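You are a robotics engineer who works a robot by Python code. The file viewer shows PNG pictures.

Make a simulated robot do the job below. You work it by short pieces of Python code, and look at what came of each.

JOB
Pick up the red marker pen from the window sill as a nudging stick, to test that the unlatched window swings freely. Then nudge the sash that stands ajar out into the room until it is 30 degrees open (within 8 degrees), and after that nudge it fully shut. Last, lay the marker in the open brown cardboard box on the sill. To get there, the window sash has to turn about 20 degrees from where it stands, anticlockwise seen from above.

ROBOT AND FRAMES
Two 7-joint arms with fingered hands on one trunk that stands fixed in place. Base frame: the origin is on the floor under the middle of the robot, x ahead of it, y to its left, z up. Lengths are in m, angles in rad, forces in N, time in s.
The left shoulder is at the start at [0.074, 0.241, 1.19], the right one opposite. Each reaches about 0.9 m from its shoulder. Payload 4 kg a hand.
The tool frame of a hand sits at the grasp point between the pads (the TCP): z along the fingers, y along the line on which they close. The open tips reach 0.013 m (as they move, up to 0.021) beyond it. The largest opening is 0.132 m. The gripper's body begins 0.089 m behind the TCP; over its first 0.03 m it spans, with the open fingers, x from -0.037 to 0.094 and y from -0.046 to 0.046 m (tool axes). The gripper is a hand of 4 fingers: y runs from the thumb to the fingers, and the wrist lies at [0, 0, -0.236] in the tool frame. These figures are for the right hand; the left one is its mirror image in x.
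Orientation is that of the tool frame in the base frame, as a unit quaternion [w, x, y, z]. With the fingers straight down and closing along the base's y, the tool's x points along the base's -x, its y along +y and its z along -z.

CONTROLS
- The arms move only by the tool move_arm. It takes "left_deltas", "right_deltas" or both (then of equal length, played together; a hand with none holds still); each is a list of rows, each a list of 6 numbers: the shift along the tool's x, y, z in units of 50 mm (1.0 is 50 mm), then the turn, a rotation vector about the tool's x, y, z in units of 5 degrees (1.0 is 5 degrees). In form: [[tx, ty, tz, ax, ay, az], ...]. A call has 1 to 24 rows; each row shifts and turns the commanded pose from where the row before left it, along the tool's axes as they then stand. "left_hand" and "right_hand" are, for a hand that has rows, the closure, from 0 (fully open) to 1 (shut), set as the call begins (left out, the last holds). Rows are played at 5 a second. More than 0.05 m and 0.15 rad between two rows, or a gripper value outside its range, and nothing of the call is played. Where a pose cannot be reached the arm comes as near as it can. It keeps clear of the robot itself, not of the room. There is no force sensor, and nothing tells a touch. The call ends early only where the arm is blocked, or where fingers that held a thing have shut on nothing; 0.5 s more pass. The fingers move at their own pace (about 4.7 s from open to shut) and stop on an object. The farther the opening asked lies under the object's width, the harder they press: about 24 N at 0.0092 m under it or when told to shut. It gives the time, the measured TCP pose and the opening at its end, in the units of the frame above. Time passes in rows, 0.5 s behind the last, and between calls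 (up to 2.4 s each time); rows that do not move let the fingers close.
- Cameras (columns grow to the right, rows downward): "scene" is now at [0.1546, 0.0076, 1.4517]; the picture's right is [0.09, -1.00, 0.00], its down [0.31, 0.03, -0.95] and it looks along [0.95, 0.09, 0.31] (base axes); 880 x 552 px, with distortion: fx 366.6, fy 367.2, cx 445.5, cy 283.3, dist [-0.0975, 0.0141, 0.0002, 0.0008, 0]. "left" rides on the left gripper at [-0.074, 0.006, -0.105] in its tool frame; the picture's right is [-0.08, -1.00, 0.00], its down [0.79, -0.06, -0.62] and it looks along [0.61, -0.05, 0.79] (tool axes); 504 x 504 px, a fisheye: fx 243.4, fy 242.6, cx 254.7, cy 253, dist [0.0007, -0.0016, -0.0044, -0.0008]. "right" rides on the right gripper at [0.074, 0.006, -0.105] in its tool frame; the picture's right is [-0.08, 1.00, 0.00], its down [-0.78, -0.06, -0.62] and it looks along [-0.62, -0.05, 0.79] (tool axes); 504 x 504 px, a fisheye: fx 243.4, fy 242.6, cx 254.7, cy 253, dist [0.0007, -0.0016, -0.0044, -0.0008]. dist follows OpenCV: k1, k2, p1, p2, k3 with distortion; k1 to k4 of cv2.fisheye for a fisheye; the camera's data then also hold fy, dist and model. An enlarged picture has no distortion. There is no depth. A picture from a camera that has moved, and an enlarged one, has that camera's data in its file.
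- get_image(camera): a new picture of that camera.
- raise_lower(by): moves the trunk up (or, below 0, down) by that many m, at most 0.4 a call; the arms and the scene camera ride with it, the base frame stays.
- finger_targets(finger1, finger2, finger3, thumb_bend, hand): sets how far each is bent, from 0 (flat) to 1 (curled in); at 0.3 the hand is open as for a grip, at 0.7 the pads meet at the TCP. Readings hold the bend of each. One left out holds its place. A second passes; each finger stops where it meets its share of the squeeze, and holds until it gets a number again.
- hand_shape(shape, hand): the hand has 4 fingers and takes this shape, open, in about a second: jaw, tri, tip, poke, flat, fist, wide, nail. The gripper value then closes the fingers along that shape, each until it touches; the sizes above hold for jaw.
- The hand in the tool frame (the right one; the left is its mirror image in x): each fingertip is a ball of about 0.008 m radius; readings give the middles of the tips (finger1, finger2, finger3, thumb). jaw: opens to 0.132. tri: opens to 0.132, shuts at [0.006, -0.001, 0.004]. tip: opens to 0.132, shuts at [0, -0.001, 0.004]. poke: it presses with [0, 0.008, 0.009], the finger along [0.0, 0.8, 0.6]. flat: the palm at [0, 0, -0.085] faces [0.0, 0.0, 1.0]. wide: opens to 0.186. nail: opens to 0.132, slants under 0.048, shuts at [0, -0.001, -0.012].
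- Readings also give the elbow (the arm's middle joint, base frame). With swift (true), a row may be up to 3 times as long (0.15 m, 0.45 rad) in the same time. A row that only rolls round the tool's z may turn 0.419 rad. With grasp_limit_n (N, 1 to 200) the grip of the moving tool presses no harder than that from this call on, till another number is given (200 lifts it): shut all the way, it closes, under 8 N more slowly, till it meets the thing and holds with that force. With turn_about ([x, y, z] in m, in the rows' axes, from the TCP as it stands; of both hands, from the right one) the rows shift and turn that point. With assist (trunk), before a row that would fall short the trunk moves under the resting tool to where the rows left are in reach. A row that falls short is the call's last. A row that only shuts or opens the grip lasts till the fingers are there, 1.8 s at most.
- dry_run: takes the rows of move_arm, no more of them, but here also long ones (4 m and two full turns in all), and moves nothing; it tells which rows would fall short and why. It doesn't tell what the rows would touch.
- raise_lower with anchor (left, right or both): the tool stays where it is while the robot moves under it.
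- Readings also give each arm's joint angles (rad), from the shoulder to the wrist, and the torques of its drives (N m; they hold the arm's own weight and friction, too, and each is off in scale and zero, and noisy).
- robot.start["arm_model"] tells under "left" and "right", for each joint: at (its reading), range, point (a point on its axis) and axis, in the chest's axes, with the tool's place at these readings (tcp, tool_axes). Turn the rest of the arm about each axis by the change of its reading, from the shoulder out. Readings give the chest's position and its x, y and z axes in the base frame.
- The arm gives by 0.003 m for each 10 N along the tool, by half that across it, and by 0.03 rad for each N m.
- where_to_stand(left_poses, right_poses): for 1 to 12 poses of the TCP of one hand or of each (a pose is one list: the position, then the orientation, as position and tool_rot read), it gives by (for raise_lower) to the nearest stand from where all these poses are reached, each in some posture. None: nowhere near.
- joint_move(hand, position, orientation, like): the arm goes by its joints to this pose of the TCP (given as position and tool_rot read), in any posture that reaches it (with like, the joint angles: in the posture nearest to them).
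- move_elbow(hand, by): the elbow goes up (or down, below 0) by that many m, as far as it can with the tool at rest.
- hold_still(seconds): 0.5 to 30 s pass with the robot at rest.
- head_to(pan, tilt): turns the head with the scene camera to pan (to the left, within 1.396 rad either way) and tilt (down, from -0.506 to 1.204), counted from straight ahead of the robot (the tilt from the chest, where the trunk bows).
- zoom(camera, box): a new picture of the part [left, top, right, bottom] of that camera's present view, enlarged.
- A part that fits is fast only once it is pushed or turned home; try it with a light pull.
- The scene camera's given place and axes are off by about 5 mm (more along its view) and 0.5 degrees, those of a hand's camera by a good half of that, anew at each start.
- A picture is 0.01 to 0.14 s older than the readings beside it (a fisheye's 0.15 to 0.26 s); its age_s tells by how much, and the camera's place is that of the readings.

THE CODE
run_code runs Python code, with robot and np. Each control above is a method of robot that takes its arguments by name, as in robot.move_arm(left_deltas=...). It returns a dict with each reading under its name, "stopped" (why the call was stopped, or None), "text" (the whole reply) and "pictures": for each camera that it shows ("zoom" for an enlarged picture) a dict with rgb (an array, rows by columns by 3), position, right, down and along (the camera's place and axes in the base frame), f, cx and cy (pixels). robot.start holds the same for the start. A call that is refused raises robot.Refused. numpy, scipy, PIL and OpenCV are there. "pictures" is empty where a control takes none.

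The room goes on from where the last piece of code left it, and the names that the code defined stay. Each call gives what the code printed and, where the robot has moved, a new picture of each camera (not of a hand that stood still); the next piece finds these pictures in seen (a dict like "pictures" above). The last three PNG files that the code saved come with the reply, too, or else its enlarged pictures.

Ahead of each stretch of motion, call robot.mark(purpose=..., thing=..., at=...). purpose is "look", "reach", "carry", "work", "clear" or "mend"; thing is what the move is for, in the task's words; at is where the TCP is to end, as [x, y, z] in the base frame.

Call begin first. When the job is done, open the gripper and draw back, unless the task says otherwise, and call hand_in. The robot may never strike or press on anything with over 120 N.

Request:
begin()

```text
The code runs in /workdir/runs/start0.
clock: 0.0
left_position: [0.5369, 0.2419, 1.4033]
left_tool_rot: [0.001, 0.0, 1.0, 0.0]
left_width: 0.1319
left_shape: jaw
left_bend: [0.3, 0.3, 0.3, 0.3]
left_fingertips: [[-0.0227, 0.0742, 0.005], [0.0003, 0.0737, 0.005], [0.022, 0.0738, 0.0046], [0.0002, -0.0765, 0.0046]]
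left_joint angles: [2.74, 0.049, 0.155, 0.644, -0.129, -2.011, 1.63]
left_joint torques: [13.61, -0.34, 1.5, -5.05, 0.05, 0.0, -0.01]
left_elbow: [0.2629, 0.2517, 1.4783]
right_position: [0.4431, -0.2408, 1.404]
right_tool_rot: [0.0, 0.0, 1.0, 0.0]
right_width: 0.1319
right_shape: jaw
right_bend: [0.3, 0.3, 0.3, 0.3]
right_fingertips: [[0.0226, 0.074, 0.0054], [0.0, 0.0744, 0.006], [-0.0231, 0.0739, 0.004], [0.0002, -0.0747, 0.0045]]
right_joint angles: [2.96, 0.398, 0.724, 1.182, -0.518, -1.957, -1.103]
right_joint torques: [11.02, -3.39, 2.87, -3.98, 0.12, 0.06, 0.12]
right_elbow: [0.1861, -0.3577, 1.4954]
trunk travel left (down, up): [-0.203, 0.148]
chest position: [0.0535, 0.0005, 1.1915]
chest axes: [[0.9957, 0.0, -0.0925], [0.0, 1.0, 0.0], [0.0925, 0.0, 0.9957]]
head pan, tilt: [0.094, -0.319]
at 0 s; pictures: scene, right, left
```

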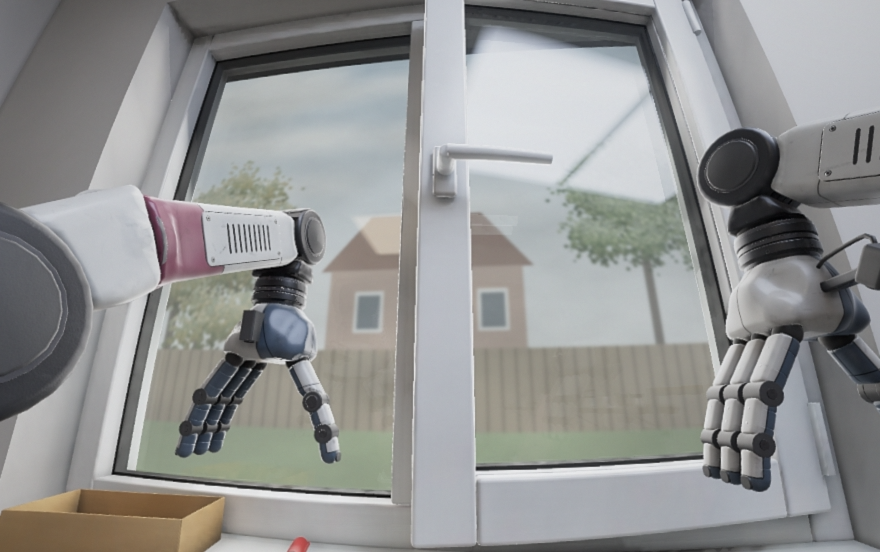

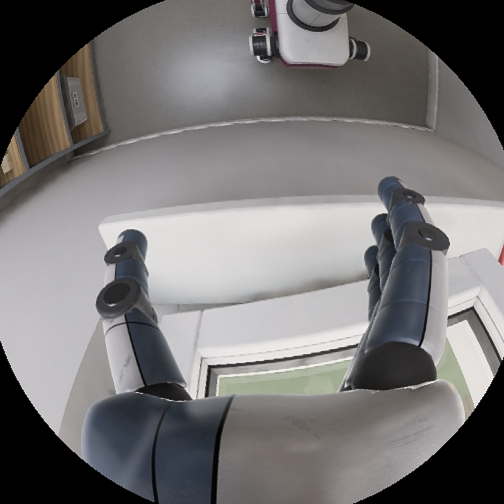

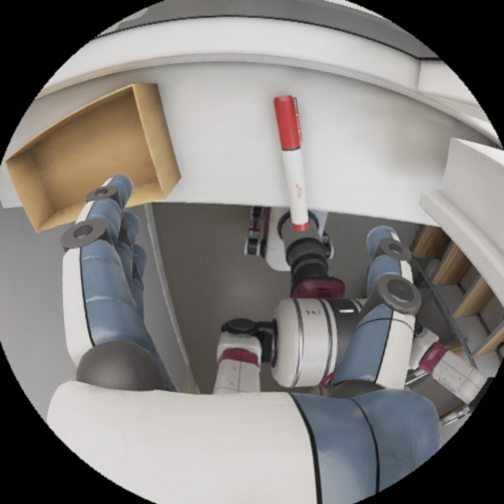

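```python
import json, os
from PIL import Image
s=robot.start
print(s.keys())
for k,v in s.items():
    if k not in('pictures','text'): print(k, v)
for c,p in s['pictures'].items():
    print(c,{k:v for k,v in p.items() if k!='rgb'})
    Image.fromarray(p['rgb']).save(f'start_{c}.png')
print(os.listdir('.'))
print([m for m in dir(robot) if not m.startswith('_')])
```

```text
dict_keys(['stopped', 'text', 'clock', 'left_position', 'left_tool_rot', 'left_width', 'left_shape', 'left_bend', 'left_fingertips', 'left_joint angles', 'left_joint torques', 'left_elbow', 'right_position', 'right_tool_rot', 'right_width', 'right_shape', 'right_bend', 'right_fingertips', 'right_joint angles', 'right_joint torques', 'right_elbow', 'trunk travel left (down, up)', 'chest position', 'chest axes', 'head pan, tilt', 'pictures', 'arm_model'])
stopped None
clock 0.0
left_position [0.5369, 0.2419, 1.4033]
left_tool_rot [0.001, 0.0, 1.0, 0.0]
left_width 0.1319
left_shape jaw
left_bend [0.3, 0.3, 0.3, 0.3]
left_fingertips [[-0.0227, 0.0742, 0.005], [0.0003, 0.0737, 0.005], [0.022, 0.0738, 0.0046], [0.0002, -0.0765, 0.0046]]
left_joint angles [2.74, 0.049, 0.155, 0.644, -0.129, -2.011, 1.63]
left_joint torques [13.61, -0.34, 1.5, -5.05, 0.05, 0.0, -0.01]
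left_elbow [0.2629, 0.2517, 1.4783]
right_position [0.4431, -0.2408, 1.404]
right_tool_rot [0.0, 0.0, 1.0, 0.0]
right_width 0.1319
right_shape jaw
right_bend [0.3, 0.3, 0.3, 0.3]
right_fingertips [[0.0226, 0.074, 0.0054], [0.0, 0.0744, 0.006], [-0.0231, 0.0739, 0.004], [0.0002, -0.0747, 0.0045]]
right_joint angles [2.96, 0.398, 0.724, 1.182, -0.518, -1.957, -1.103]
right_joint torques [11.02, -3.39, 2.87, -3.98, 0.12, 0.06, 0.12]
right_elbow [0.1861, -0.3577, 1.4954]
trunk travel left (down, up) [-0.203, 0.148]
chest position [0.0535, 0.0005, 1.1915]
chest axes [[0.9957, 0.0, -0.0925], [0.0, 1.0, 0.0], [0.0925, 0.0, 0.9957]]
head pan, tilt [0.094, -0.319]
arm_model {'left': {'at': [2.73982, 0.04922, 0.15446, 0.64333, -0.12828, -2.0101, 1.62944], 'range': [[-1.15192, 2.96706], [-0.40143, 2.56563], [-2.56563, 2.56563], [0.03491, 2.51327], [-2.86234, 2.86234], [-2.00713, 2.00713], [-3.00197, 3.00197]], 'point': [[0.02, 0.1702, 0.0], [0.02, 0.2412, 0.0], [0.0602, 0.2462, 0.0946], [0.1818, 0.2534, 0.3039], [0.2539, 0.2526, 0.3814], [0.4392, 0.2412, 0.4908], [0.4443, 0.2412, 0.4361]], 'axis': [[0.0, -1.0, 0.0], [-0.9203, 0.0, 0.3911], [-0.3906, -0.0491, -0.9192], [0.1227, 0.9869, -0.1049], [-0.8599, 0.0529, -0.5078], [-0.0582, -0.9983, -0.0055], [-0.0934, 0.0, 0.9956]], 'slides': [False, False, False, False, False, False, False], 'tcp': [0.4612, 0.2412, 0.2555], 'tool_axes': [[-0.9956, -0.0002, -0.0934], [-0.0002, 1.0, 0.0], [0.0934, 0.0, -0.9956]]}, 'right': {'at': [2.96008, 0.39741, 0.72344, 1.18194, -0.51854, -1.95739, -1.10357], 'range': [[-1.15192, 2.96706], [-0.40143, 2.56563], [-2.56563, 2.56563], [0.03491, 2.51327], [-2.86234, 2.86234], [-2.00713, 2.00713], [-3.00197, 3.00197]], 'point': [[0.02, -0.1702, 0.0], [0.02, -0.2412, 0.0], [0.0371, -0.2811, 0.0934], [0.101, -0.3555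, 0.3148], [0.1765, -0.331, 0.3848], [0.3463, -0.2409, 0.4821], [0.3514, -0.241, 0.4274]], 'axis': [[0.0, -1.0, 0.0], [0.9836, 0.0, -0.1806], [0.1665, -0.387, 0.9069], [-0.5988, 0.6911, 0.4048], [0.7881, 0.4181, 0.4518], [0.4492, -0.8924, 0.0424], [0.0928, -0.0006, -0.9957]], 'slides': [False, False, False, False, False, False, False], 'tcp': [0.3682, -0.2411, 0.2468], 'tool_axes': [[-0.9957, -0.0008, -0.0928], [-0.0007, 1.0, -0.0007], [0.0928, -0.0006, -0.9957]]}}
scene {'position': array([0.1546, 0.0076, 1.4517]), 'right': array([ 0.0934, -0.9956,  0.    ]), 'down': array([ 0.3124,  0.0293, -0.9495]), 'along': array([0.9454, 0.0887, 0.3137]), 'f': 366.6, 'cx': 445.5, 'cy': 283.3, 'fy': 367.2, 'dist': array([-0.0975,  0.0141,  0.0002,  0.0008,  0.    ]), 'model': 'radial', 'age_s': 0.033}
right {'position': array([ 0.3693, -0.2353,  1.5096]), 'right': array([ 7.76e-02,  9.97e-01, -3.00e-04]), 'down': array([ 0.7845, -0.0607,  0.6171]), 'along': array([ 0.6152, -0.0481, -0.7869]), 'f': 243.4, 'cx': 254.7, 'cy': 253.0, 'fy': 242.6, 'dist': array([ 0.0007, -0.0016, -0.0044, -0.0008]), 'model': 'fisheye', 'age_s': 0.2}
left {'position': array([0.6111, 0.2464, 1.5093]), 'right': array([ 0.077 , -0.997 , -0.0018]), 'down': array([-0.7856, -0.0618,  0.6157]), 'along': array([-0.6139, -0.046 , -0.788 ]), 'f': 243.4, 'cx': 254.7, 'cy': 253.0, 'fy': 242.6, 'dist': array([ 0.0007, -0.0016, -0.0044, -0.0008]), 'model': 'fisheye', 'age_s': 0.195}
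['start_scene.png', 'now.json', '.link', '.new', '.mark', '.shown', 'start_right.png', 'printed.txt', 'start_left.png', 'pics']
['Refused', 'start']
at 0 s; pictures: start_scene.png, start_right.png, start_left.png
```

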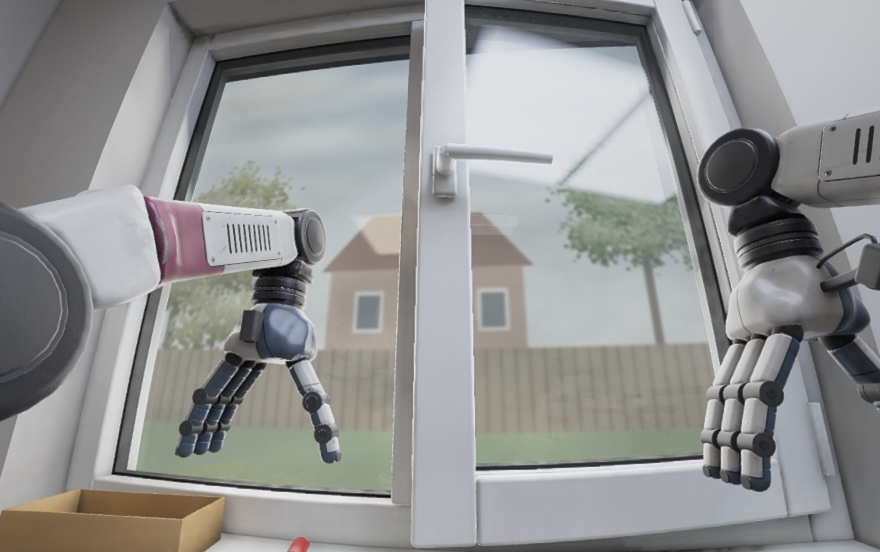

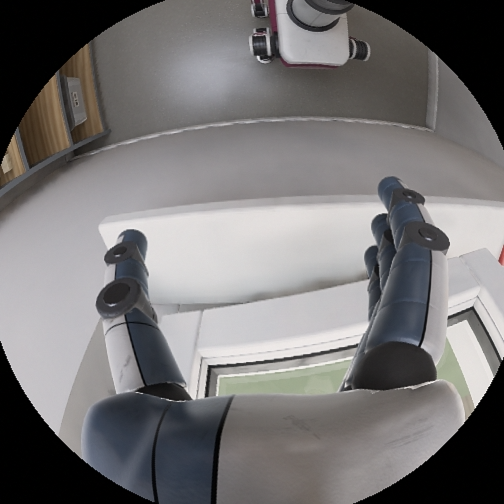

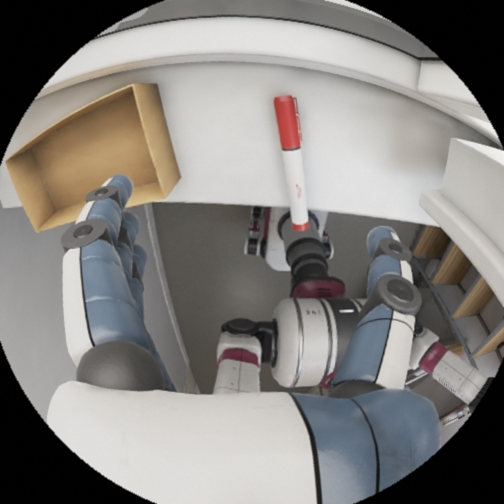

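```python
import cv2, pickle
from scipy.spatial.transform import Rotation as Rot
PIC={}
def keep(name,p):
    PIC[name]=p
    Image.fromarray(p['rgb']).save(name+'.png')
for c,p in s['pictures'].items(): PIC['s_'+c]=p
def ray(p,u,v):
    if isinstance(p,str): p=PIC[p]
    K=np.array([[p['f'],0,p['cx']],[0,p.get('fy',p['f']),p['cy']],[0,0,1.]])
    pt=np.array([[[u,v]]],float)
    m=p.get('model')
    if m=='fisheye':
        x=(u-p['cx'])/p['f'];y=(v-p['cy'])/p['fy'];rd=np.hypot(x,y);th=rd;k=p['dist']
        for i in range(30):
            th=rd/(1+k[0]*th**2+k[1]*th**4+k[2]*th**6+k[3]*th**8)
        d=np.array([np.sin(th)*x/max(rd,1e-9),np.sin(th)*y/max(rd,1e-9),np.cos(th)])
    elif m=='radial':
        q=cv2.undistortPointsIter(pt,K,np.array(p['dist'],float),None,None,(3,100,1e-9))[0,0]; d=np.array([q[0],q[1],1])
    else:
        d=np.array([(u-p['cx'])/K[0,0],(v-p['cy'])/K[1,1],1])
    d=d[0]*np.array(p['right'])+d[1]*np.array(p['down'])+d[2]*np.array(p['along'])
    return np.array(p['position'],float),d/np.linalg.norm(d)
def proj(p,X):
    if isinstance(p,str): p=PIC[p]
    d=np.array(X,float)-np.array(p['position'])
    x,y,z=d@np.array(p['right']),d@np.array(p['down']),d@np.array(p['along'])
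    m=p.get('model');fy=p.get('fy',p['f'])
    if m=='fisheye':
        r=np.hypot(x,y);th=np.arctan2(r,z);k=p['dist'];rd=th*(1+k[0]*th**2+k[1]*th**4+k[2]*th**6+k[3]*th**8)
        return np.array([p['cx']+p['f']*rd*x/r,p['cy']+fy*rd*y/r]).T
    x=x/z;y=y/z
    if m=='radial':
        k=p['dist'];r2=x*x+y*y;g=1+k[0]*r2+k[1]*r2*r2+k[4]*r2**3
        x,y=x*g+2*k[2]*x*y+k[3]*(r2+2*x*x),y*g+k[2]*(r2+2*y*y)+2*k[3]*x*y
    return np.array([p['cx']+p['f']*x,p['cy']+fy*y]).T
def hit(p,u,v,ax,val):
    o,d=ray(p,u,v);return o+d*(val-o[ax])/d[ax]
def tri(*obs):
    A=np.zeros((3,3));b=np.zeros(3);rs=[]
    for p,u,v in obs:
        o,d=ray(p,u,v);M=np.eye(3)-np.outer(d,d);A+=M;b+=M@o;rs.append((o,M))
    X=np.linalg.solve(A,b)
    return X,[float(np.linalg.norm(M@(X-o))) for o,M in rs]
def zoom(name,cam,box):
    r=robot.zoom(camera=cam,box=box);p=r['pictures']['zoom'];keep(name,p);print(name,p['rgb'].shape,{k:v for k,v in p.items() if k!='rgb'})
np.set_printoptions(precision=4,suppress=True)
zoom('z1','scene',[260,400,520,552])
zoom('z2','scene',[680,370,880,552])
zoom('z3','left',[200,70,380,250])
```

```text
z1 (548, 880, 3) {'position': array([0.1546, 0.0076, 1.4517]), 'right': array([ 0.0934, -0.9956,  0.    ]), 'down': array([ 0.3124,  0.0293, -0.9495]), 'along': array([0.9454, 0.0887, 0.3137]), 'f': 1149.5, 'cx': 632.8, 'cy': -367.5, 'age_s': 0.033}
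z2 (548, 880, 3) {'position': array([0.1546, 0.0076, 1.4517]), 'right': array([ 0.0934, -0.9956,  0.    ]), 'down': array([ 0.3124,  0.0293, -0.9495]), 'along': array([0.9454, 0.0887, 0.3137]), 'f': 881.5, 'cx': -439.1, 'cy': -217.8, 'age_s': 0.033}
z3 (504, 504, 3) {'position': array([0.6111, 0.2464, 1.5093]), 'right': array([ 0.077 , -0.997 , -0.0018]), 'down': array([-0.7856, -0.0618,  0.6157]), 'along': array([-0.6139, -0.046 , -0.788 ]), 'f': 473.6, 'cx': 145.7, 'cy': 509.7, 'age_s': 0.195}
at 0 s; pictures: z1.png, z2.png, z3.png
```

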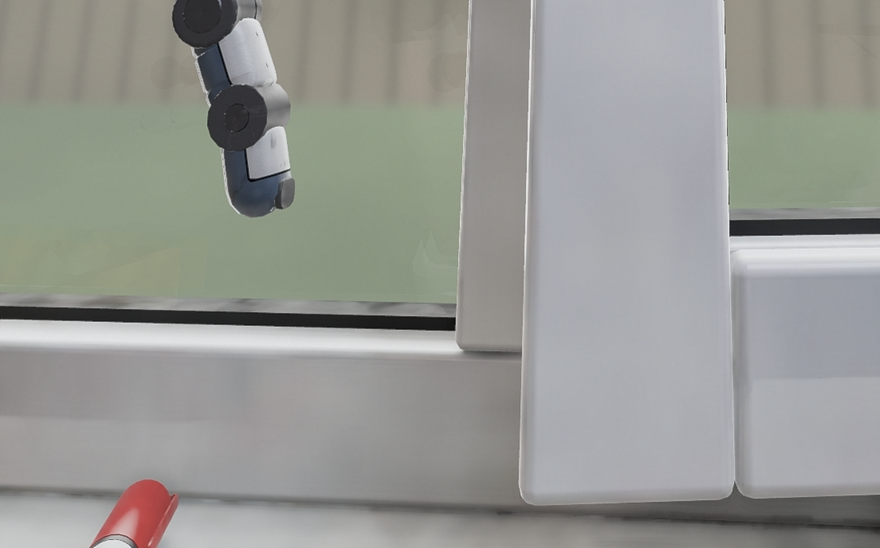

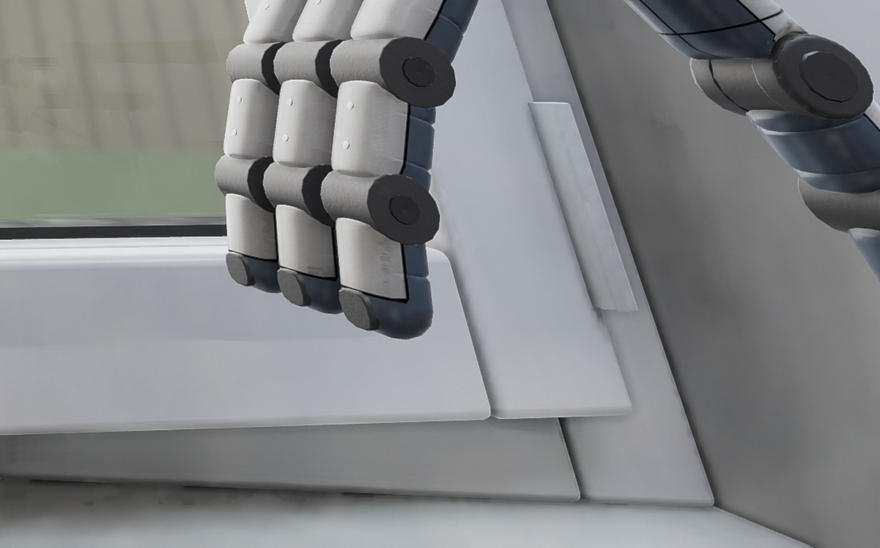

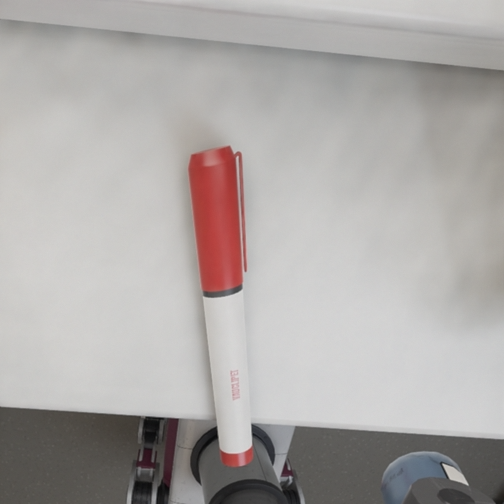

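```python
zoom('z4','scene',[380,0,740,230])
zoom('z5','left',[380,40,504,260])
zoom('z6','right',[380,200,504,340])
robot.mark(purpose='look',thing='marker, box and sash on the window sill',at=s['left_position'])
r=robot.head_to(pan=0.2,tilt=0.12)
print(r['text'])
keep('a_scene',r['pictures']['scene'])
```

```text
z4 (548, 880, 3) {'position': array([0.1546, 0.0076, 1.4517]), 'right': array([ 0.0934, -0.9956,  0.    ]), 'down': array([ 0.3124,  0.0293, -0.9495]), 'along': array([0.9454, 0.0887, 0.3137]), 'f': 751.5, 'cx': 169.8, 'cy': 657.9, 'age_s': 0.033}
z5 (504, 504, 3) {'position': array([0.6111, 0.2464, 1.5093]), 'right': array([ 0.077 , -0.997 , -0.0018]), 'down': array([-0.7856, -0.0618,  0.6157]), 'along': array([-0.6139, -0.046 , -0.788 ]), 'f': 229.9, 'cx': 10.7, 'cy': 493.0, 'age_s': 0.195}
z6 (504, 504, 3) {'position': array([ 0.3693, -0.2353,  1.5096]), 'right': array([ 0.0776,  0.997 , -0.0003]), 'down': array([ 0.7845, -0.0607,  0.6171]), 'along': array([ 0.6152, -0.0481, -0.7869]), 'f': 395.5, 'cx': -224.3, 'cy': 197.3, 'age_s': 0.2}
clock: 1.3
left_position: [0.537, 0.2419, 1.4033]
left_tool_rot: [0.001, 0.0, 1.0, 0.0]
left_width: 0.1319
left_shape: jaw
left_bend: [0.3, 0.3, 0.3, 0.3]
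left_fingertips: [[-0.0227, 0.0742, 0.005], [0.0003, 0.0737, 0.005], [0.022, 0.0738, 0.0046], [0.0002, -0.0765, 0.0046]]
left_joint angles: [2.74, 0.049, 0.155, 0.644, -0.129, -2.011, 1.63]
left_joint torques: [13.89, -0.34, 1.36, -4.95, 0.07, 0.01, -0.02]
left_elbow: [0.2629, 0.2517, 1.4783]
right_position: [0.4431, -0.2408, 1.404]
right_tool_rot: [0.0, 0.0, 1.0, 0.0]
right_width: 0.1319
right_shape: jaw
right_bend: [0.3, 0.3, 0.3, 0.3]
right_fingertips: [[0.0226, 0.074, 0.0054], [0.0, 0.0744, 0.006], [-0.0231, 0.0739, 0.004], [0.0002, -0.0747, 0.0045]]
right_joint angles: [2.96, 0.398, 0.724, 1.182, -0.518, -1.957, -1.103]
right_joint torques: [10.85, -3.27, 3.04, -4.04, 0.13, 0.03, 0.09]
right_elbow: [0.1861, -0.3577, 1.4954]
trunk travel left (down, up): [-0.203, 0.148]
chest position: [0.0535, 0.0005, 1.1915]
chest axes: [[0.9957, 0.0, -0.0926], [0.0, 1.0, 0.0], [0.0926, 0.0, 0.9957]]
head pan, tilt: [0.202, 0.12]
Traceback (most recent call last):
  File "code3", line 8, in <module>
    keep('a_scene',r['pictures']['scene'])
                   ~~~~~~~~~~~~~^^^^^^^^^
KeyError: 'scene'
at 1 s; pictures: scene, z4.png, z5.png, z6.png
```

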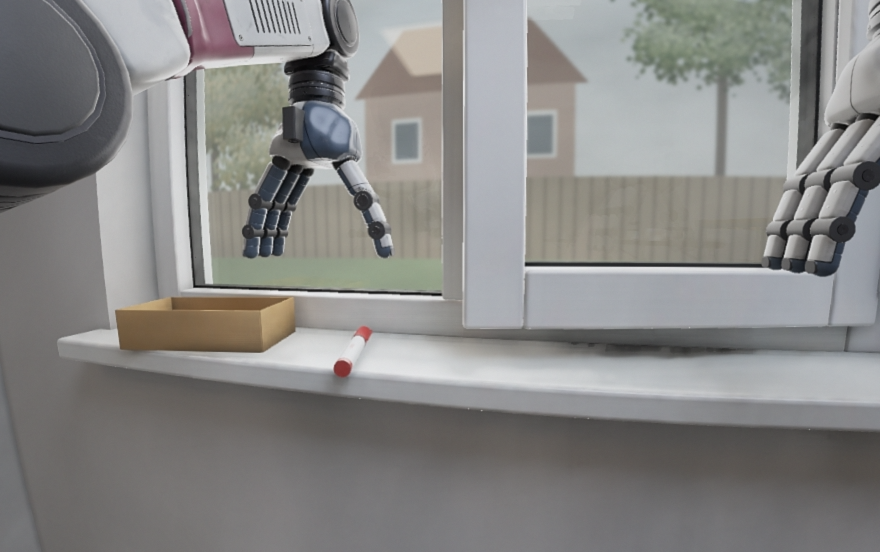

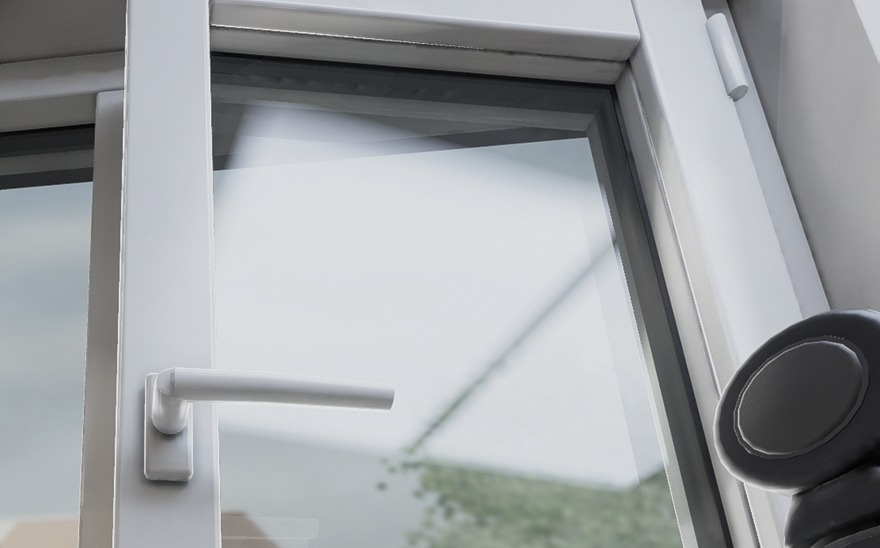

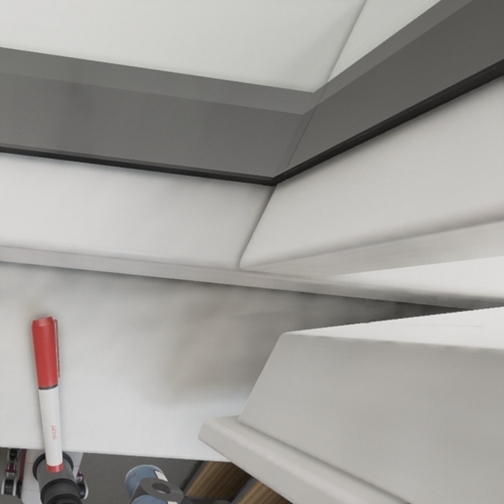

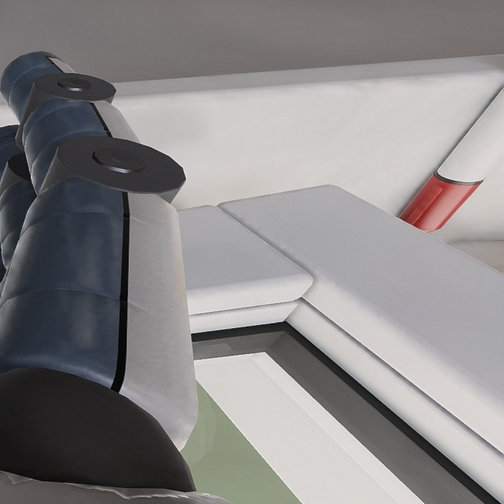

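```python
PIC['a_scene']=seen['scene']
zoom('a1','scene',[290,300,420,400])
zoom('a2','scene',[400,240,560,350])
zoom('a3','scene',[40,260,320,400])
```

```text
a1 (548, 880, 3) {'position': array([0.168 , 0.0192, 1.4123]), 'right': array([ 0.2003, -0.9797,  0.    ]), 'down': array([-0.1169, -0.0239, -0.9929]), 'along': array([ 0.9727,  0.1989, -0.1193]), 'f': 1949.0, 'cx': 933.4, 'cy': -88.9, 'age_s': 0.023}
a2 (548, 880, 3) {'position': array([0.168 , 0.0192, 1.4123]), 'right': array([ 0.2003, -0.9797,  0.    ]), 'down': array([-0.1169, -0.0239, -0.9929]), 'along': array([ 0.9727,  0.1989, -0.1193]), 'f': 1809.5, 'cx': 266.8, 'cy': 215.8, 'age_s': 0.023}
a3 (548, 880, 3) {'position': array([0.168 , 0.0192, 1.4123]), 'right': array([ 0.2003, -0.9797,  0.    ]), 'down': array([-0.1169, -0.0239, -0.9929]), 'along': array([ 0.9727,  0.1989, -0.1193]), 'f': 950.9, 'cx': 1209.6, 'cy': 135.3, 'age_s': 0.023}
at 1 s; pictures: a1.png, a2.png, a3.png
```

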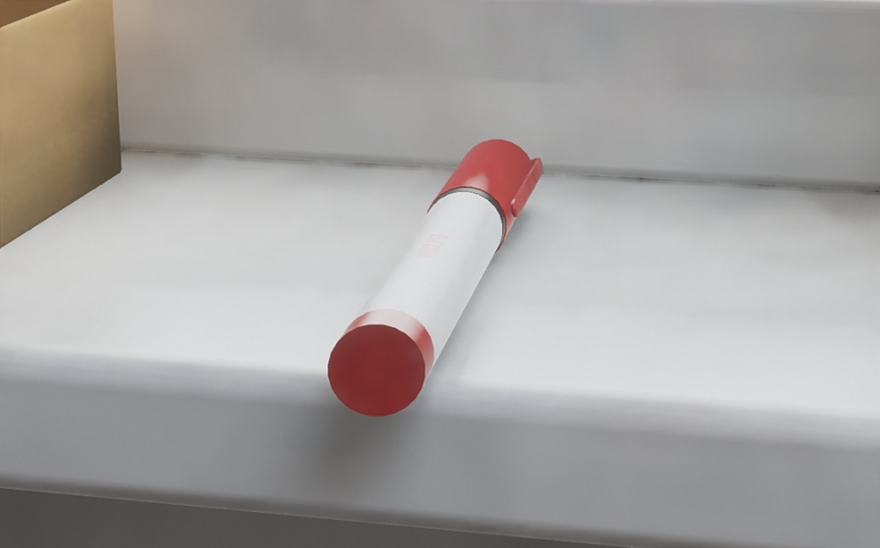

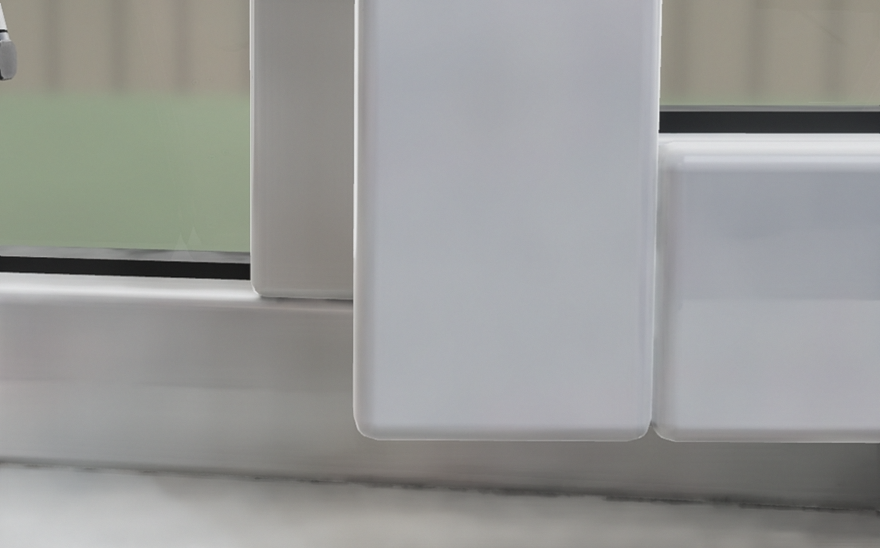

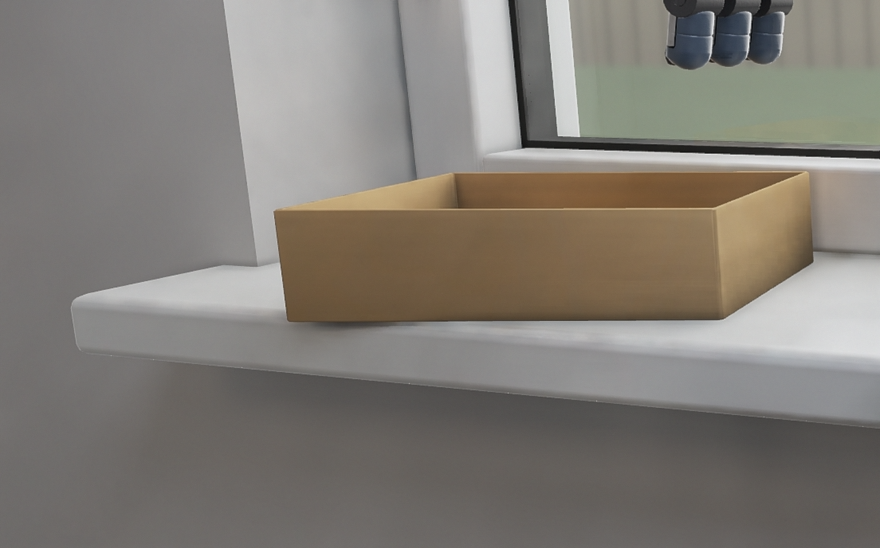

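```python
zoom('a4','left',[0,70,190,240])
zoom('a5','left',[405,120,504,230])
zoom('a6','right',[90,190,300,400])
```

```text
a4 (504, 504, 3) {'position': array([0.6112, 0.2463, 1.5093]), 'right': array([ 0.077 , -0.997 , -0.0018]), 'down': array([-0.7856, -0.0618,  0.6157]), 'along': array([-0.6139, -0.046 , -0.7879]), 'f': 241.2, 'cx': 517.0, 'cy': 517.0, 'age_s': 0.185}
a5 (504, 504, 3) {'position': array([0.6112, 0.2463, 1.5093]), 'right': array([ 0.077 , -0.997 , -0.0018]), 'down': array([-0.7856, -0.0618,  0.6157]), 'along': array([-0.6139, -0.046 , -0.7879]), 'f': 247.7, 'cx': -27.3, 'cy': 530.9, 'age_s': 0.185}
a6 (504, 504, 3) {'position': array([ 0.3693, -0.2353,  1.5095]), 'right': array([ 0.0775,  0.997 , -0.0003]), 'down': array([ 0.7846, -0.0607,  0.6171]), 'along': array([ 0.6151, -0.048 , -0.787 ]), 'f': 427.9, 'cx': 411.3, 'cy': 135.6, 'age_s': 0.19}
at 1 s; pictures: a4.png, a5.png, a6.png
```

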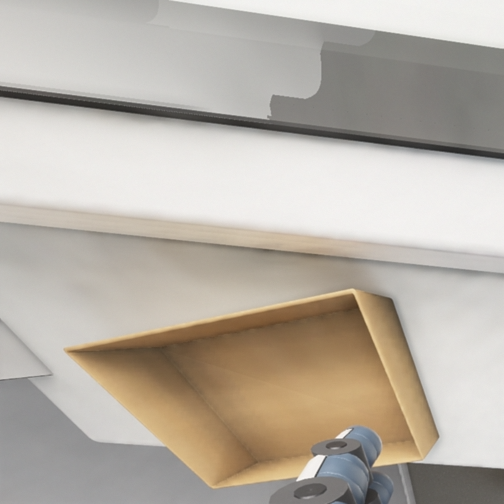

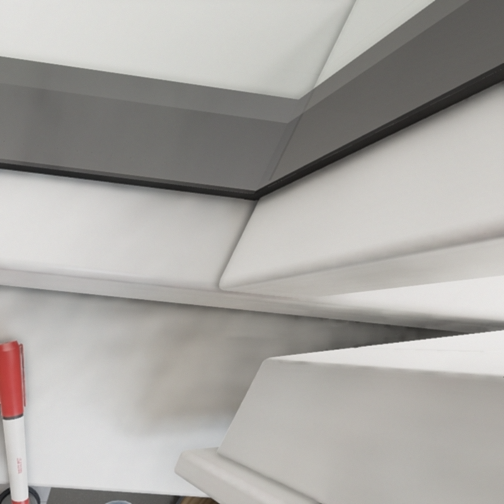

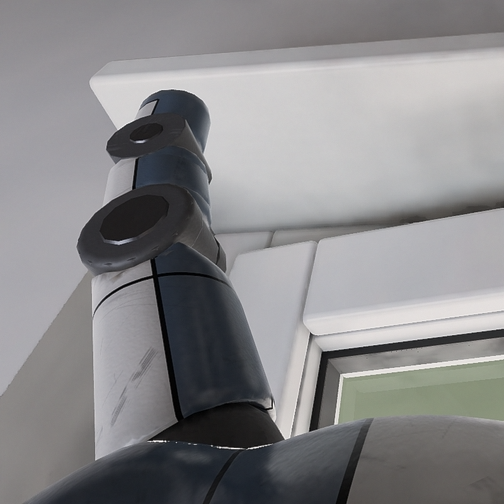

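```python
print('pen tail centre',tri(('a1',376,370),('z3',238,461)))
print('pen tail top',tri(('a1',377,324),('z3',238,467)))
print('pen ring top',tri(('a1',468,189),('z3',223,294)))
print('pen cap end top',tri(('a1',497,139),('z3',212,163)))
print('box FR top',tri(('a3',716,209),('a4',419,460)))
print('box FR bot',tri(('a3',724,319),('a4',439,436)))
print('box BR top',tri(('a3',808,172),('a4',354,289)))
print('box BR bot',tri(('a3',813,262),('a4',391,298)))
print('box BL top',tri(('a3',453,173),('a4',64,350)))
print('box FL top',tri(('a3',275,210),('a4',213,488)))
print('sill L corner',tri(('a3',73,299),('a4',95,442)))
print('sash front-left bottom corner',tri(('a2',354,439),('z5',198,438),('z6',333,184)))
print('  2',tri(('a2',354,439),('z5',198,438)),tri(('a2',354,439),('z6',333,184)),tri(('z1',520,503),('z5',198,438)))
print('sash stile/rail joint bottom',tri(('a2',653,437),('z6',217,206)))
print('mullion bottom front left',tri(('a2',256,297),('z5',243,268)))
print('sash hinge bottom',tri(('z2',632,414),('a6',238,254)))
print('sash hinge stile joint bottom',tri(('z2',492,417),('a6',318,240)))
print('frame joint bottom',tri(('z2',580,499),('a6',275,231)))
```

```text
pen tail centre (array([0.4775, 0.1852, 1.2891]), [0.0008228891823717838, 0.0008228891823717908])
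pen tail top (array([0.479 , 0.1861, 1.297 ]), [0.0014197198529142339, 0.001419719852914319])
pen ring top (array([0.5639, 0.2088, 1.2982]), [0.0021517323557121437, 0.0021517323557120565])
pen cap end top (array([0.6072, 0.2208, 1.2988]), [0.0018888191453716831, 0.001888819145371701])
box FR top (array([0.5254, 0.3152, 1.3317]), [0.002413434354187074, 0.002413434354186963])
box FR bot (array([0.5258, 0.3136, 1.2812]), [0.0010286384996993558, 0.0010286384996992502])
box BR top (array([0.6216, 0.3344, 1.3317]), [0.0009988750821315155, 0.0009988750821313987])
box BR bot (array([0.6218, 0.3347, 1.2818]), [0.0013699973782329454, 0.001369997378232888])
box BL top (array([0.5803, 0.5184, 1.3321]), [0.0009121149526034937, 0.0009121149526035556])
box FL top (array([0.484 , 0.4978, 1.3313]), [0.00045810950625497723, 0.00045810950625525804])
sill L corner (array([0.4943, 0.6458, 1.2806]), [0.0015512861082476418, 0.001551286108247598])
sash front-left bottom corner (array([0.5346, 0.0772, 1.3212]), [0.0017538667763525933, 0.0034683852888946847, 0.004375450497477087])
  2 (array([0.5377, 0.076 , 1.32  ]), [3.57240276267055e-05, 3.5724027626885756e-05]) (array([0.529 , 0.0752, 1.3234]), [0.0013485330382090766, 0.0013485330382092637]) (array([0.5375, 0.0756, 1.3194]), [0.00011441333745504503, 0.00011441333745514028])
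sash stile/rail joint bottom (array([0.539 , 0.0153, 1.3249]), [0.0019584585253302035, 0.0019584585253299984])
mullion bottom front left (array([0.6409, 0.1193, 1.3318]), [0.00046753531960966007, 0.00046753531961008703])
sash hinge bottom (array([ 0.6078, -0.3777,  1.3236]), [0.0027300674082816915, 0.002730067408282012])
sash hinge stile joint bottom (array([ 0.5963, -0.3178,  1.3244]), [0.0022557119825277077, 0.002255711982527764])
frame joint bottom (array([ 0.6289, -0.3663,  1.2869]), [0.0024546313593660643, 0.002454631359365994])
at 1 s; pictures: none, as the robot has not moved
```

```python
def ortho(p,z,x0,x1,y0,y1,res=0.0005,grid=0.05):
    if isinstance(p,str): p=PIC[p]
    xs=np.arange(x1,x0,-res);ys=np.arange(y1,y0,-res)
    X,Y=np.meshgrid(xs,ys,indexing='ij')
    P=np.stack([X.ravel(),Y.ravel(),np.full(X.size,z)],1)
    uv=proj(p,P).astype(np.float32).reshape(X.shape+(2,))
    im=cv2.remap(p['rgb'],uv[...,0],uv[...,1],cv2.INTER_CUBIC).copy()
    for g in np.arange(np.ceil(x0/grid)*grid,x1,grid):
        r_=int(round((x1-g)/res));cv2.line(im,(0,r_),(im.shape[1],r_),(0,160,255),1);cv2.putText(im,f'{g:.2f}',(0,r_-2),0,0.4,(255,0,0),1)
    for g in np.arange(np.ceil(y0/grid)*grid,y1,grid):
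        c_=int(round((y1-g)/res));cv2.line(im,(c_,0),(c_,im.shape[0]),(0,160,255),1);cv2.putText(im,f'{g:.2f}',(c_+2,12),0,0.4,(255,0,0),1)
    return im
Image.fromarray(ortho('s_left',1.281,0.42,0.70,0.0,0.55,0.0006)).save('o1.png')
for nm,uv,z in [('lip front',(198,438),1.32),('lip back',(206,419),1.32),('body front',(240,417),1.335),('body back',(281,335),1.335),('body back far',(504,308),1.335),('mullion',(243,268),1.332),('frame top l',(0,250),1.332),('frame bottom l',(0,263),1.281),('frame bottom r',(420,309),1.281),('sill edge',(0,449),1.281),('sill edge',(215,456),1.281),('glass',(273,183),1.335)]:
    print(nm,hit('z5',*uv,2,z))
for z in (1.318,1.32,1.322):
    a=hit('z1',530,504,2,z);b=hit('z2',630,415,2,z);c=hit('z1',735,498,2,z);d=hit('z2',492,418,2,z)
    print(z,a,c,d,b,np.degrees(np.arctan2(b[0]-a[0],a[1]-b[1])))
for uv in [(0,478),(580,499),(713,504)]: print(hit('z2',*uv,2,1.281))
for uv in [(0,492),(400,506),(880,525)]: print(hit('z1',*uv,2,1.281))
for x in (0.62,0.63): print('hinge',hit('z2',618,310,0,x),hit('z2',550,102,0,x),hit('z4',738,93,0,x))
print('handle base',hit('z4',168,480,0,0.535),hit('z4',170,385,0,0.495),hit('z4',393,399,0,0.51))
print('pen',[hit('z3',*uv,2,1.290) for uv in [(221,455),(254,450),(203,297),(243,290),(189,168),(236,160),(211,150),(238,464)]])
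```

```text
lip front [0.5377 0.076  1.32  ]
lip back [0.5544 0.0791 1.32  ]
body front [0.5624 0.0674 1.335 ]
body back [0.6135 0.0775 1.335 ]
body back far [ 0.6359 -0.0427  1.335 ]
mullion [0.6407 0.12   1.332 ]
frame top l [0.6373 0.2545 1.332 ]
frame bottom l [0.6385 0.2565 1.281 ]
frame bottom r [ 0.6381 -0.0686  1.281 ]
sill edge [0.4934 0.2495 1.281 ]
sill edge [0.5035 0.0095 1.281 ]
glass [0.6685 0.128  1.335 ]
1.318 [0.541  0.0734 1.318 ] [0.5508 0.015  1.318 ] [ 0.6119 -0.3317  1.318 ] [ 0.6208 -0.3913  1.318 ] 9.743658968540037
1.32 [0.5352 0.0724 1.32  ] [0.5449 0.0149 1.32  ] [ 0.605  -0.3266  1.32  ] [ 0.6138 -0.3854  1.32  ] 9.743658968540032
1.322 [0.5295 0.0714 1.322 ] [0.5389 0.0148 1.322 ] [ 0.5982 -0.3215  1.322 ] [ 0.6069 -0.3794  1.322 ] 9.743658968540041
[ 0.6397 -0.1429  1.281 ]
[ 0.6415 -0.3791  1.281 ]
[ 0.6416 -0.4299  1.281 ]
[0.6403 0.2913 1.281 ]
[0.6418 0.1384 1.281 ]
[ 0.6415 -0.0338  1.281 ]
hinge [ 0.62   -0.3992  1.3564] [ 0.62   -0.3995  1.4394] [ 0.62   -0.4011  2.0638]
hinge [ 0.63   -0.4079  1.3544] [ 0.63   -0.4083  1.4391] [ 0.63   -0.4099  2.077 ]
handle base [0.535  0.0443 1.6868] [0.495  0.0394 1.7211] [ 0.51   -0.0815  1.7148]
pen [array([0.4807, 0.196 , 1.29  ]), array([0.4852, 0.179 , 1.29  ]), array([0.5592, 0.2178, 1.29  ]), array([0.5634, 0.201 , 1.29  ]), array([0.604 , 0.2299, 1.29  ]), array([0.6077, 0.2128, 1.29  ]), array([0.6099, 0.2226, 1.29  ]), array([0.4758, 0.1858, 1.29  ])]
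at 1 s; pictures: o1.png
```

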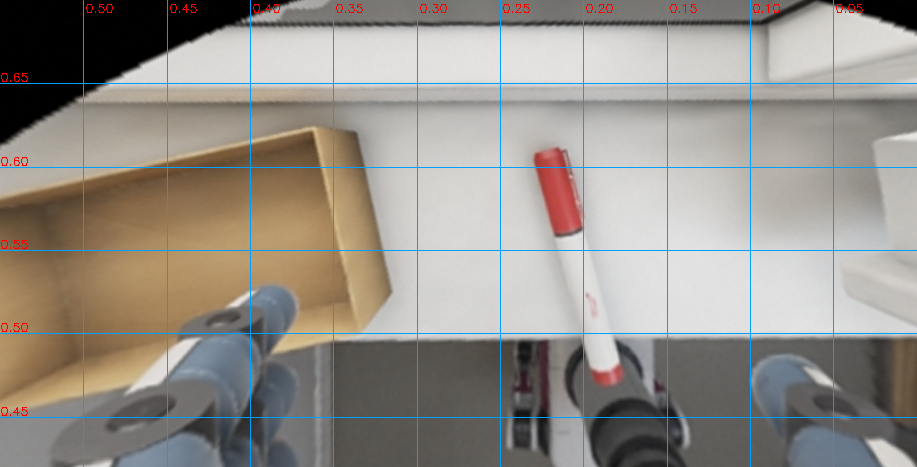

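```python
def q2R(q): return Rot.from_quat([q[1],q[2],q[3],q[0]]).as_matrix()
def R2q(R):
    q=Rot.from_matrix(R).as_quat();return [float(q[3]),float(q[0]),float(q[1]),float(q[2])]
R0=np.diag([-1.,1,-1])
def ori(psi,t=0,roll=0):
    # heading of the pen (tool -x), tip-up tilt, roll about pen
    return Rot.from_euler('ZYX',[psi,-t,roll],degrees=True).as_matrix()@R0
def rows_from(p,R,poses):
    out=[]
    for p2,R2 in poses:
        out.append(list(map(float,np.r_[R.T@(np.array(p2)-p)/0.05,np.degrees(Rot.from_matrix(R.T@R2).as_rotvec())/5])))
        p,R=np.array(p2),R2
    return out
AM=s['arm_model']
def fk(h,q,st):
    m=AM[h];C=np.array(st['chest axes']).T;c=np.array(st['chest position'])
    R=np.eye(3);t=np.zeros(3);pts=[]
    for i in range(7):
        a=np.array(m['axis'][i]);a/=np.linalg.norm(a);p=np.array(m['point'][i]);pts.append(c+C@(R@p+t))
        Ri=Rot.from_rotvec(a*(q[i]-m['at'][i])).as_matrix()
        t=R@(p-Ri@p)+t;R=R@Ri
    return c+C@(R@np.array(m['tcp'])+t),C@R@np.array(m['tool_axes']).T,np.array(pts)
last=r
print(fk('left',r['left_joint angles'],r))
pL=np.array(r['left_position']);RL=q2R(r['left_tool_rot']);pR=np.array(r['right_position']);RR=q2R(r['right_tool_rot'])
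plan=[([0.518,0.197,1.33],ori(15)),([0.518,0.197,1.295],ori(15)),([0.518,0.197,1.34],ori(15)),([0.55,0.2,1.34],ori(-40,10)),([0.578,0.19,1.34],ori(-90,20)),([0.578,0.165,1.34],ori(-90,20)),([0.49,0.15,1.34],ori(-82,20)),([0.39,0.115,1.34],ori(-75,20)),([0.35,0.13,1.34],ori(-55,25)),([0.31,0.05,1.33],ori(-35,30)),([0.42,0.06,1.33],ori(-20,28)),([0.535,0.06,1.33],ori(-5,25)),([0.48,0.15,1.36],ori(-20,15)),([0.546,0.445,1.38],ori(-77,0)),([0.546,0.445,1.30],ori(-77,0))]
d=robot.dry_run(left_deltas=rows_from(pL,RL,plan));print(d['text'])
d=robot.dry_run(right_deltas=rows_from(pR,RR,[([0.35,-0.32,1.30],RR)]));print(d['text'])
print(robot.where_to_stand(left_poses=[list(p)+R2q(R) for p,R in plan[1:2]+plan[4:]])['text'])
zoom('b1','scene',[220,50,420,270])
```

```text
(array([0.5361, 0.2416, 1.4031]), array([[-1.    , -0.0004, -0.0005],
       [-0.0004,  1.    ,  0.0007],
       [ 0.0005,  0.0007, -1.    ]]), array([[0.0734, 0.1707, 1.1896],
       [0.0734, 0.2417, 1.1896],
       [0.1222, 0.2467, 1.2801],
       [0.2626, 0.2538, 1.4773],
       [0.3416, 0.253 , 1.5478],
       [0.5363, 0.2414, 1.6394],
       [0.5362, 0.2415, 1.5845]]))
left hand would fall short: row 14 (row 14: joint 6 at its end (1 is at the shoulder); short by 0.021 m and 0.07 rad; another posture of the arm reaches the last pose; with assist the robot looks for a place from which the rows are in reach)
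left fingertips at the last pose, as now bent (base frame): [[0.623, 0.438, 1.295], [0.618, 0.461, 1.295], [0.613, 0.483, 1.295], [0.472, 0.427, 1.296]]
every row is in reach
right fingertips at the last pose, as now bent (base frame): [[0.327, -0.246, 1.294], [0.35, -0.246, 1.294], [0.373, -0.246, 1.294], [0.351, -0.395, 1.295]]
by: 0.1
b1 (548, 880, 3) {'position': array([0.168 , 0.0192, 1.4123]), 'right': array([ 0.2003, -0.9797,  0.    ]), 'down': array([-0.1169, -0.0239, -0.9929]), 'along': array([ 0.9727,  0.1989, -0.1193]), 'f': 838.4, 'cx': 749.6, 'cy': 578.8, 'age_s': 0.023}
at 1 s; pictures: scene, b1.png
```

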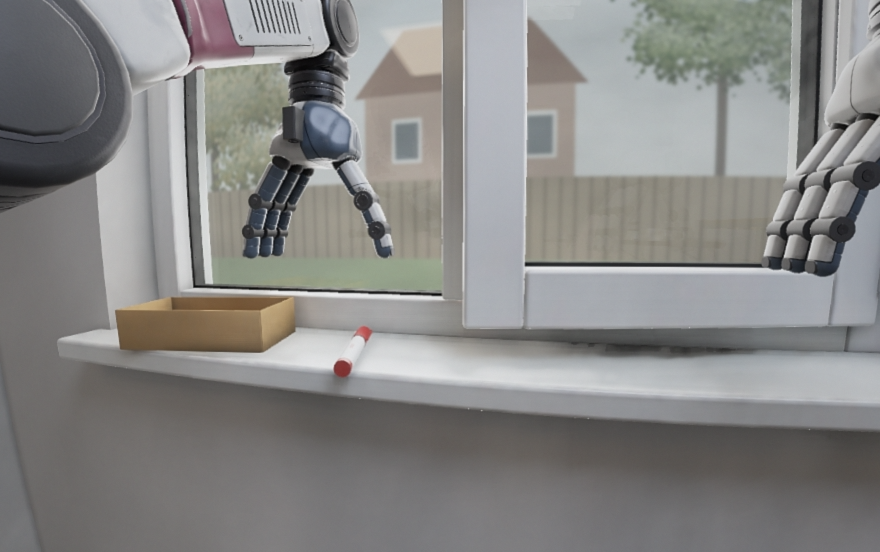

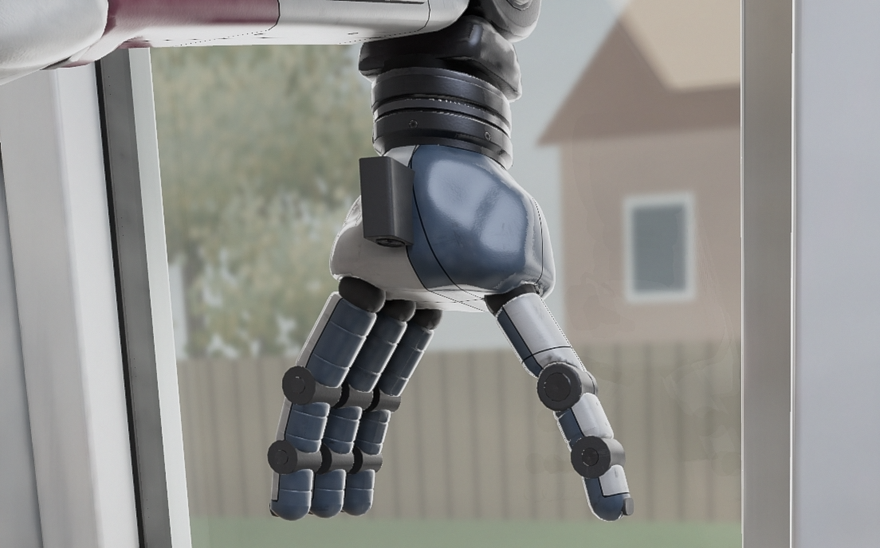

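```python
from scipy.interpolate import CubicSpline, PchipInterpolator
cmd={'left':(np.array([0.537,0.2419,1.4033]),R0.copy()),'right':(pR.copy(),R0.copy())}
cur=np.array([0.537,0.2419,1.4033,0,0,0.])   # x,y,z,psi,tilt,roll of the left hand
def ease(n): 
    u=np.arange(1,n+1)/n; return 0.5-0.5*np.cos(np.pi*u)
def path(wps,n):
    W=np.array(wps,float)
    dd=np.linalg.norm(np.diff(W*np.array([1,1,1,.0015,.0015,.0015]),axis=0),axis=1);S=np.r_[0,np.cumsum(dd)];S/=S[-1]
    return PchipInterpolator(S,W)(ease(n))
def poses(V): return [(v[:3],ori(*v[3:])) for v in V]
def show(r):
    print('stopped',r['stopped'],'t',r['clock'])
    for k in ('position','tool_rot','width','bend','fingertips','joint angles','joint torques','elbow'): print(' ',k,r['left_'+k])
    p,R=cmd['left'];print('  err mm',(np.array(r['left_position'])-p)*1000,'deg(tool)',np.degrees(Rot.from_matrix(R.T@q2R(r['left_tool_rot'])).as_rotvec()),'chest',r['chest position'])
def go(V,dry=False,**kw):
    global cur,last
    P=poses(V);rows=rows_from(*cmd['left'],P)
    if dry: print(robot.dry_run(left_deltas=rows)['text']);return
    r=robot.move_arm(left_deltas=rows,**kw);cmd['left']=P[-1];cur=np.array(V[-1]);last=r;show(r);return r
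n=14
V=path([cur,[0.516,0.1975,1.335,15.2,0,0]],n)
pR2=np.array([0.35,-0.30,1.32])
rr=rows_from(*cmd['right'],[(pR+(pR2-pR)*e,R0) for e in ease(n)])
d=robot.dry_run(left_deltas=rows_from(*cmd['left'],poses(V)),right_deltas=rr);print(d['text'])
if 'every row is in reach' in d['text']:
    robot.mark(purpose='reach',thing='red marker pen',at=[0.516,0.1975,1.298])
    r=go(V,right_deltas=rr,left_hand=0.75)
    print(r['right_position'],r['right_joint angles'])
```

```text
every row is in reach
left fingertips at the last pose, as now bent (base frame): [[0.519, 0.274, 1.33], [0.496, 0.268, 1.33], [0.474, 0.262, 1.33], [0.536, 0.123, 1.331]]
right fingertips at the last pose, as now bent (base frame): [[0.328, -0.226, 1.314], [0.351, -0.226, 1.314], [0.374, -0.226, 1.314], [0.351, -0.375, 1.315]]
stopped None t 4.3
  position [0.5148, 0.1975, 1.3341]
  tool_rot [0.0, -0.132, 0.991, 0.001]
  width 0.0331
  bend [0.6, 0.6, 0.6, 0.6]
  fingertips [[-0.0233, 0.0239, 0.0052], [0.0008, 0.024, 0.0051], [0.0226, 0.0247, 0.005], [-0.0003, -0.0262, 0.0021]]
  joint angles [2.932, -0.012, 0.126, 1.166, -0.026, -1.676, 1.955]
  joint torques [11.61, 1.5, 1.04, -5.77, 0.04, 0.03, -0.04]
  elbow [0.2047, 0.2319, 1.5089]
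  err mm [-1.2  0.  -0.9] deg(tool) [-0.1136 -0.0152  0.0259] chest [0.0537, 0.0002, 1.1916]
[0.3506, -0.3009, 1.3179] [2.936, 0.925, 1.1, 1.784, -0.733, -1.997, -0.709]
at 4 s; pictures: scene, right, left
```

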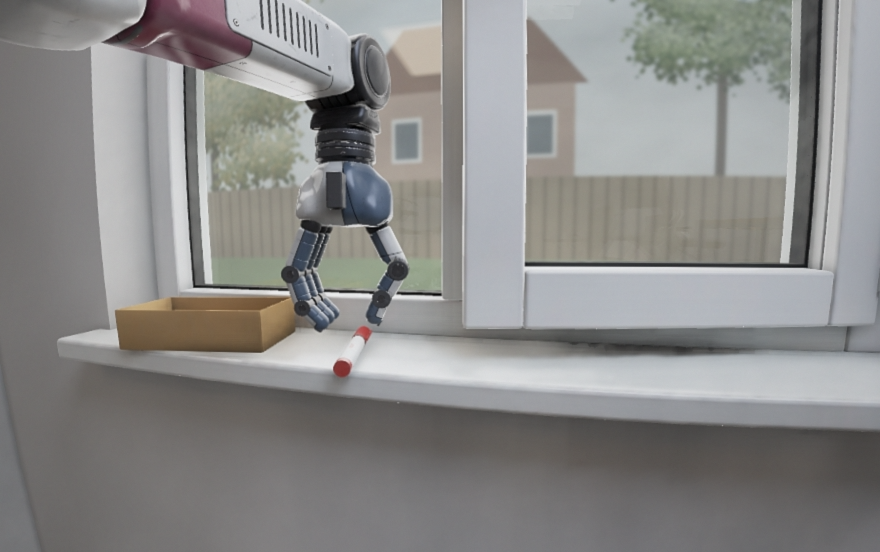

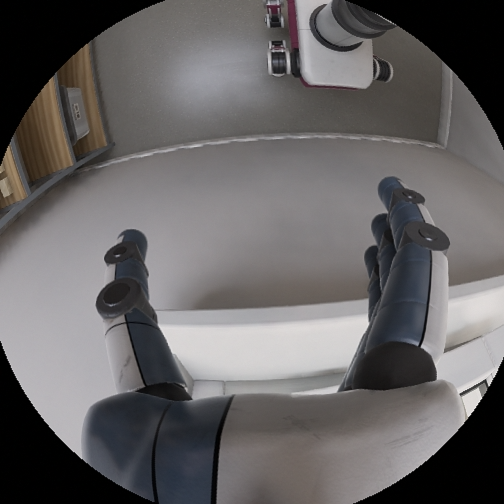

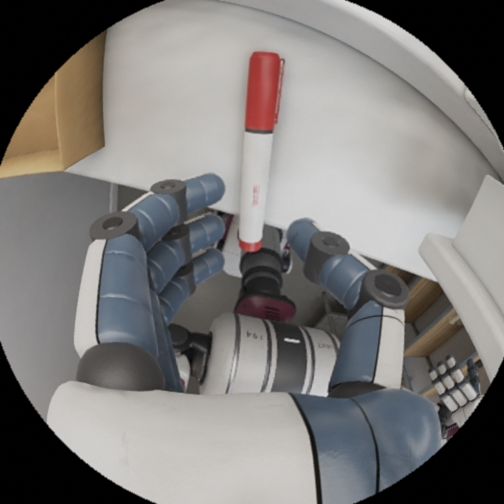

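```python
for c in seen: PIC['c_'+c]=seen[c]
stC=r
zoom('c1','scene',[270,250,420,390])
zoom('c2','left',[150,40,370,290])
zoom('c3','left',[400,80,504,300])
```

```text
c1 (548, 880, 3) {'position': array([0.1682, 0.0188, 1.4124]), 'right': array([ 0.2003, -0.9797, -0.0003]), 'down': array([-0.1172, -0.0236, -0.9928]), 'along': array([ 0.9727,  0.1989, -0.1196]), 'f': 1395.2, 'cx': 833.6, 'cy': 129.6, 'age_s': 0.043}
c2 (504, 504, 3) {'position': array([0.5862, 0.2216, 1.4418]), 'right': array([ 0.3342, -0.9425, -0.001 ]), 'down': array([-0.741 , -0.2635,  0.6177]), 'along': array([-0.5824, -0.2057, -0.7864]), 'f': 325.4, 'cx': 238.0, 'cy': 449.6, 'age_s': 0.172}
c3 (504, 504, 3) {'position': array([0.5862, 0.2216, 1.4418]), 'right': array([ 0.3342, -0.9425, -0.001 ]), 'down': array([-0.741 , -0.2635,  0.6177]), 'along': array([-0.5824, -0.2057, -0.7864]), 'f': 204.1, 'cx': 66.2, 'cy': 437.5, 'age_s': 0.172}
at 4 s; pictures: c1.png, c2.png, c3.png
```

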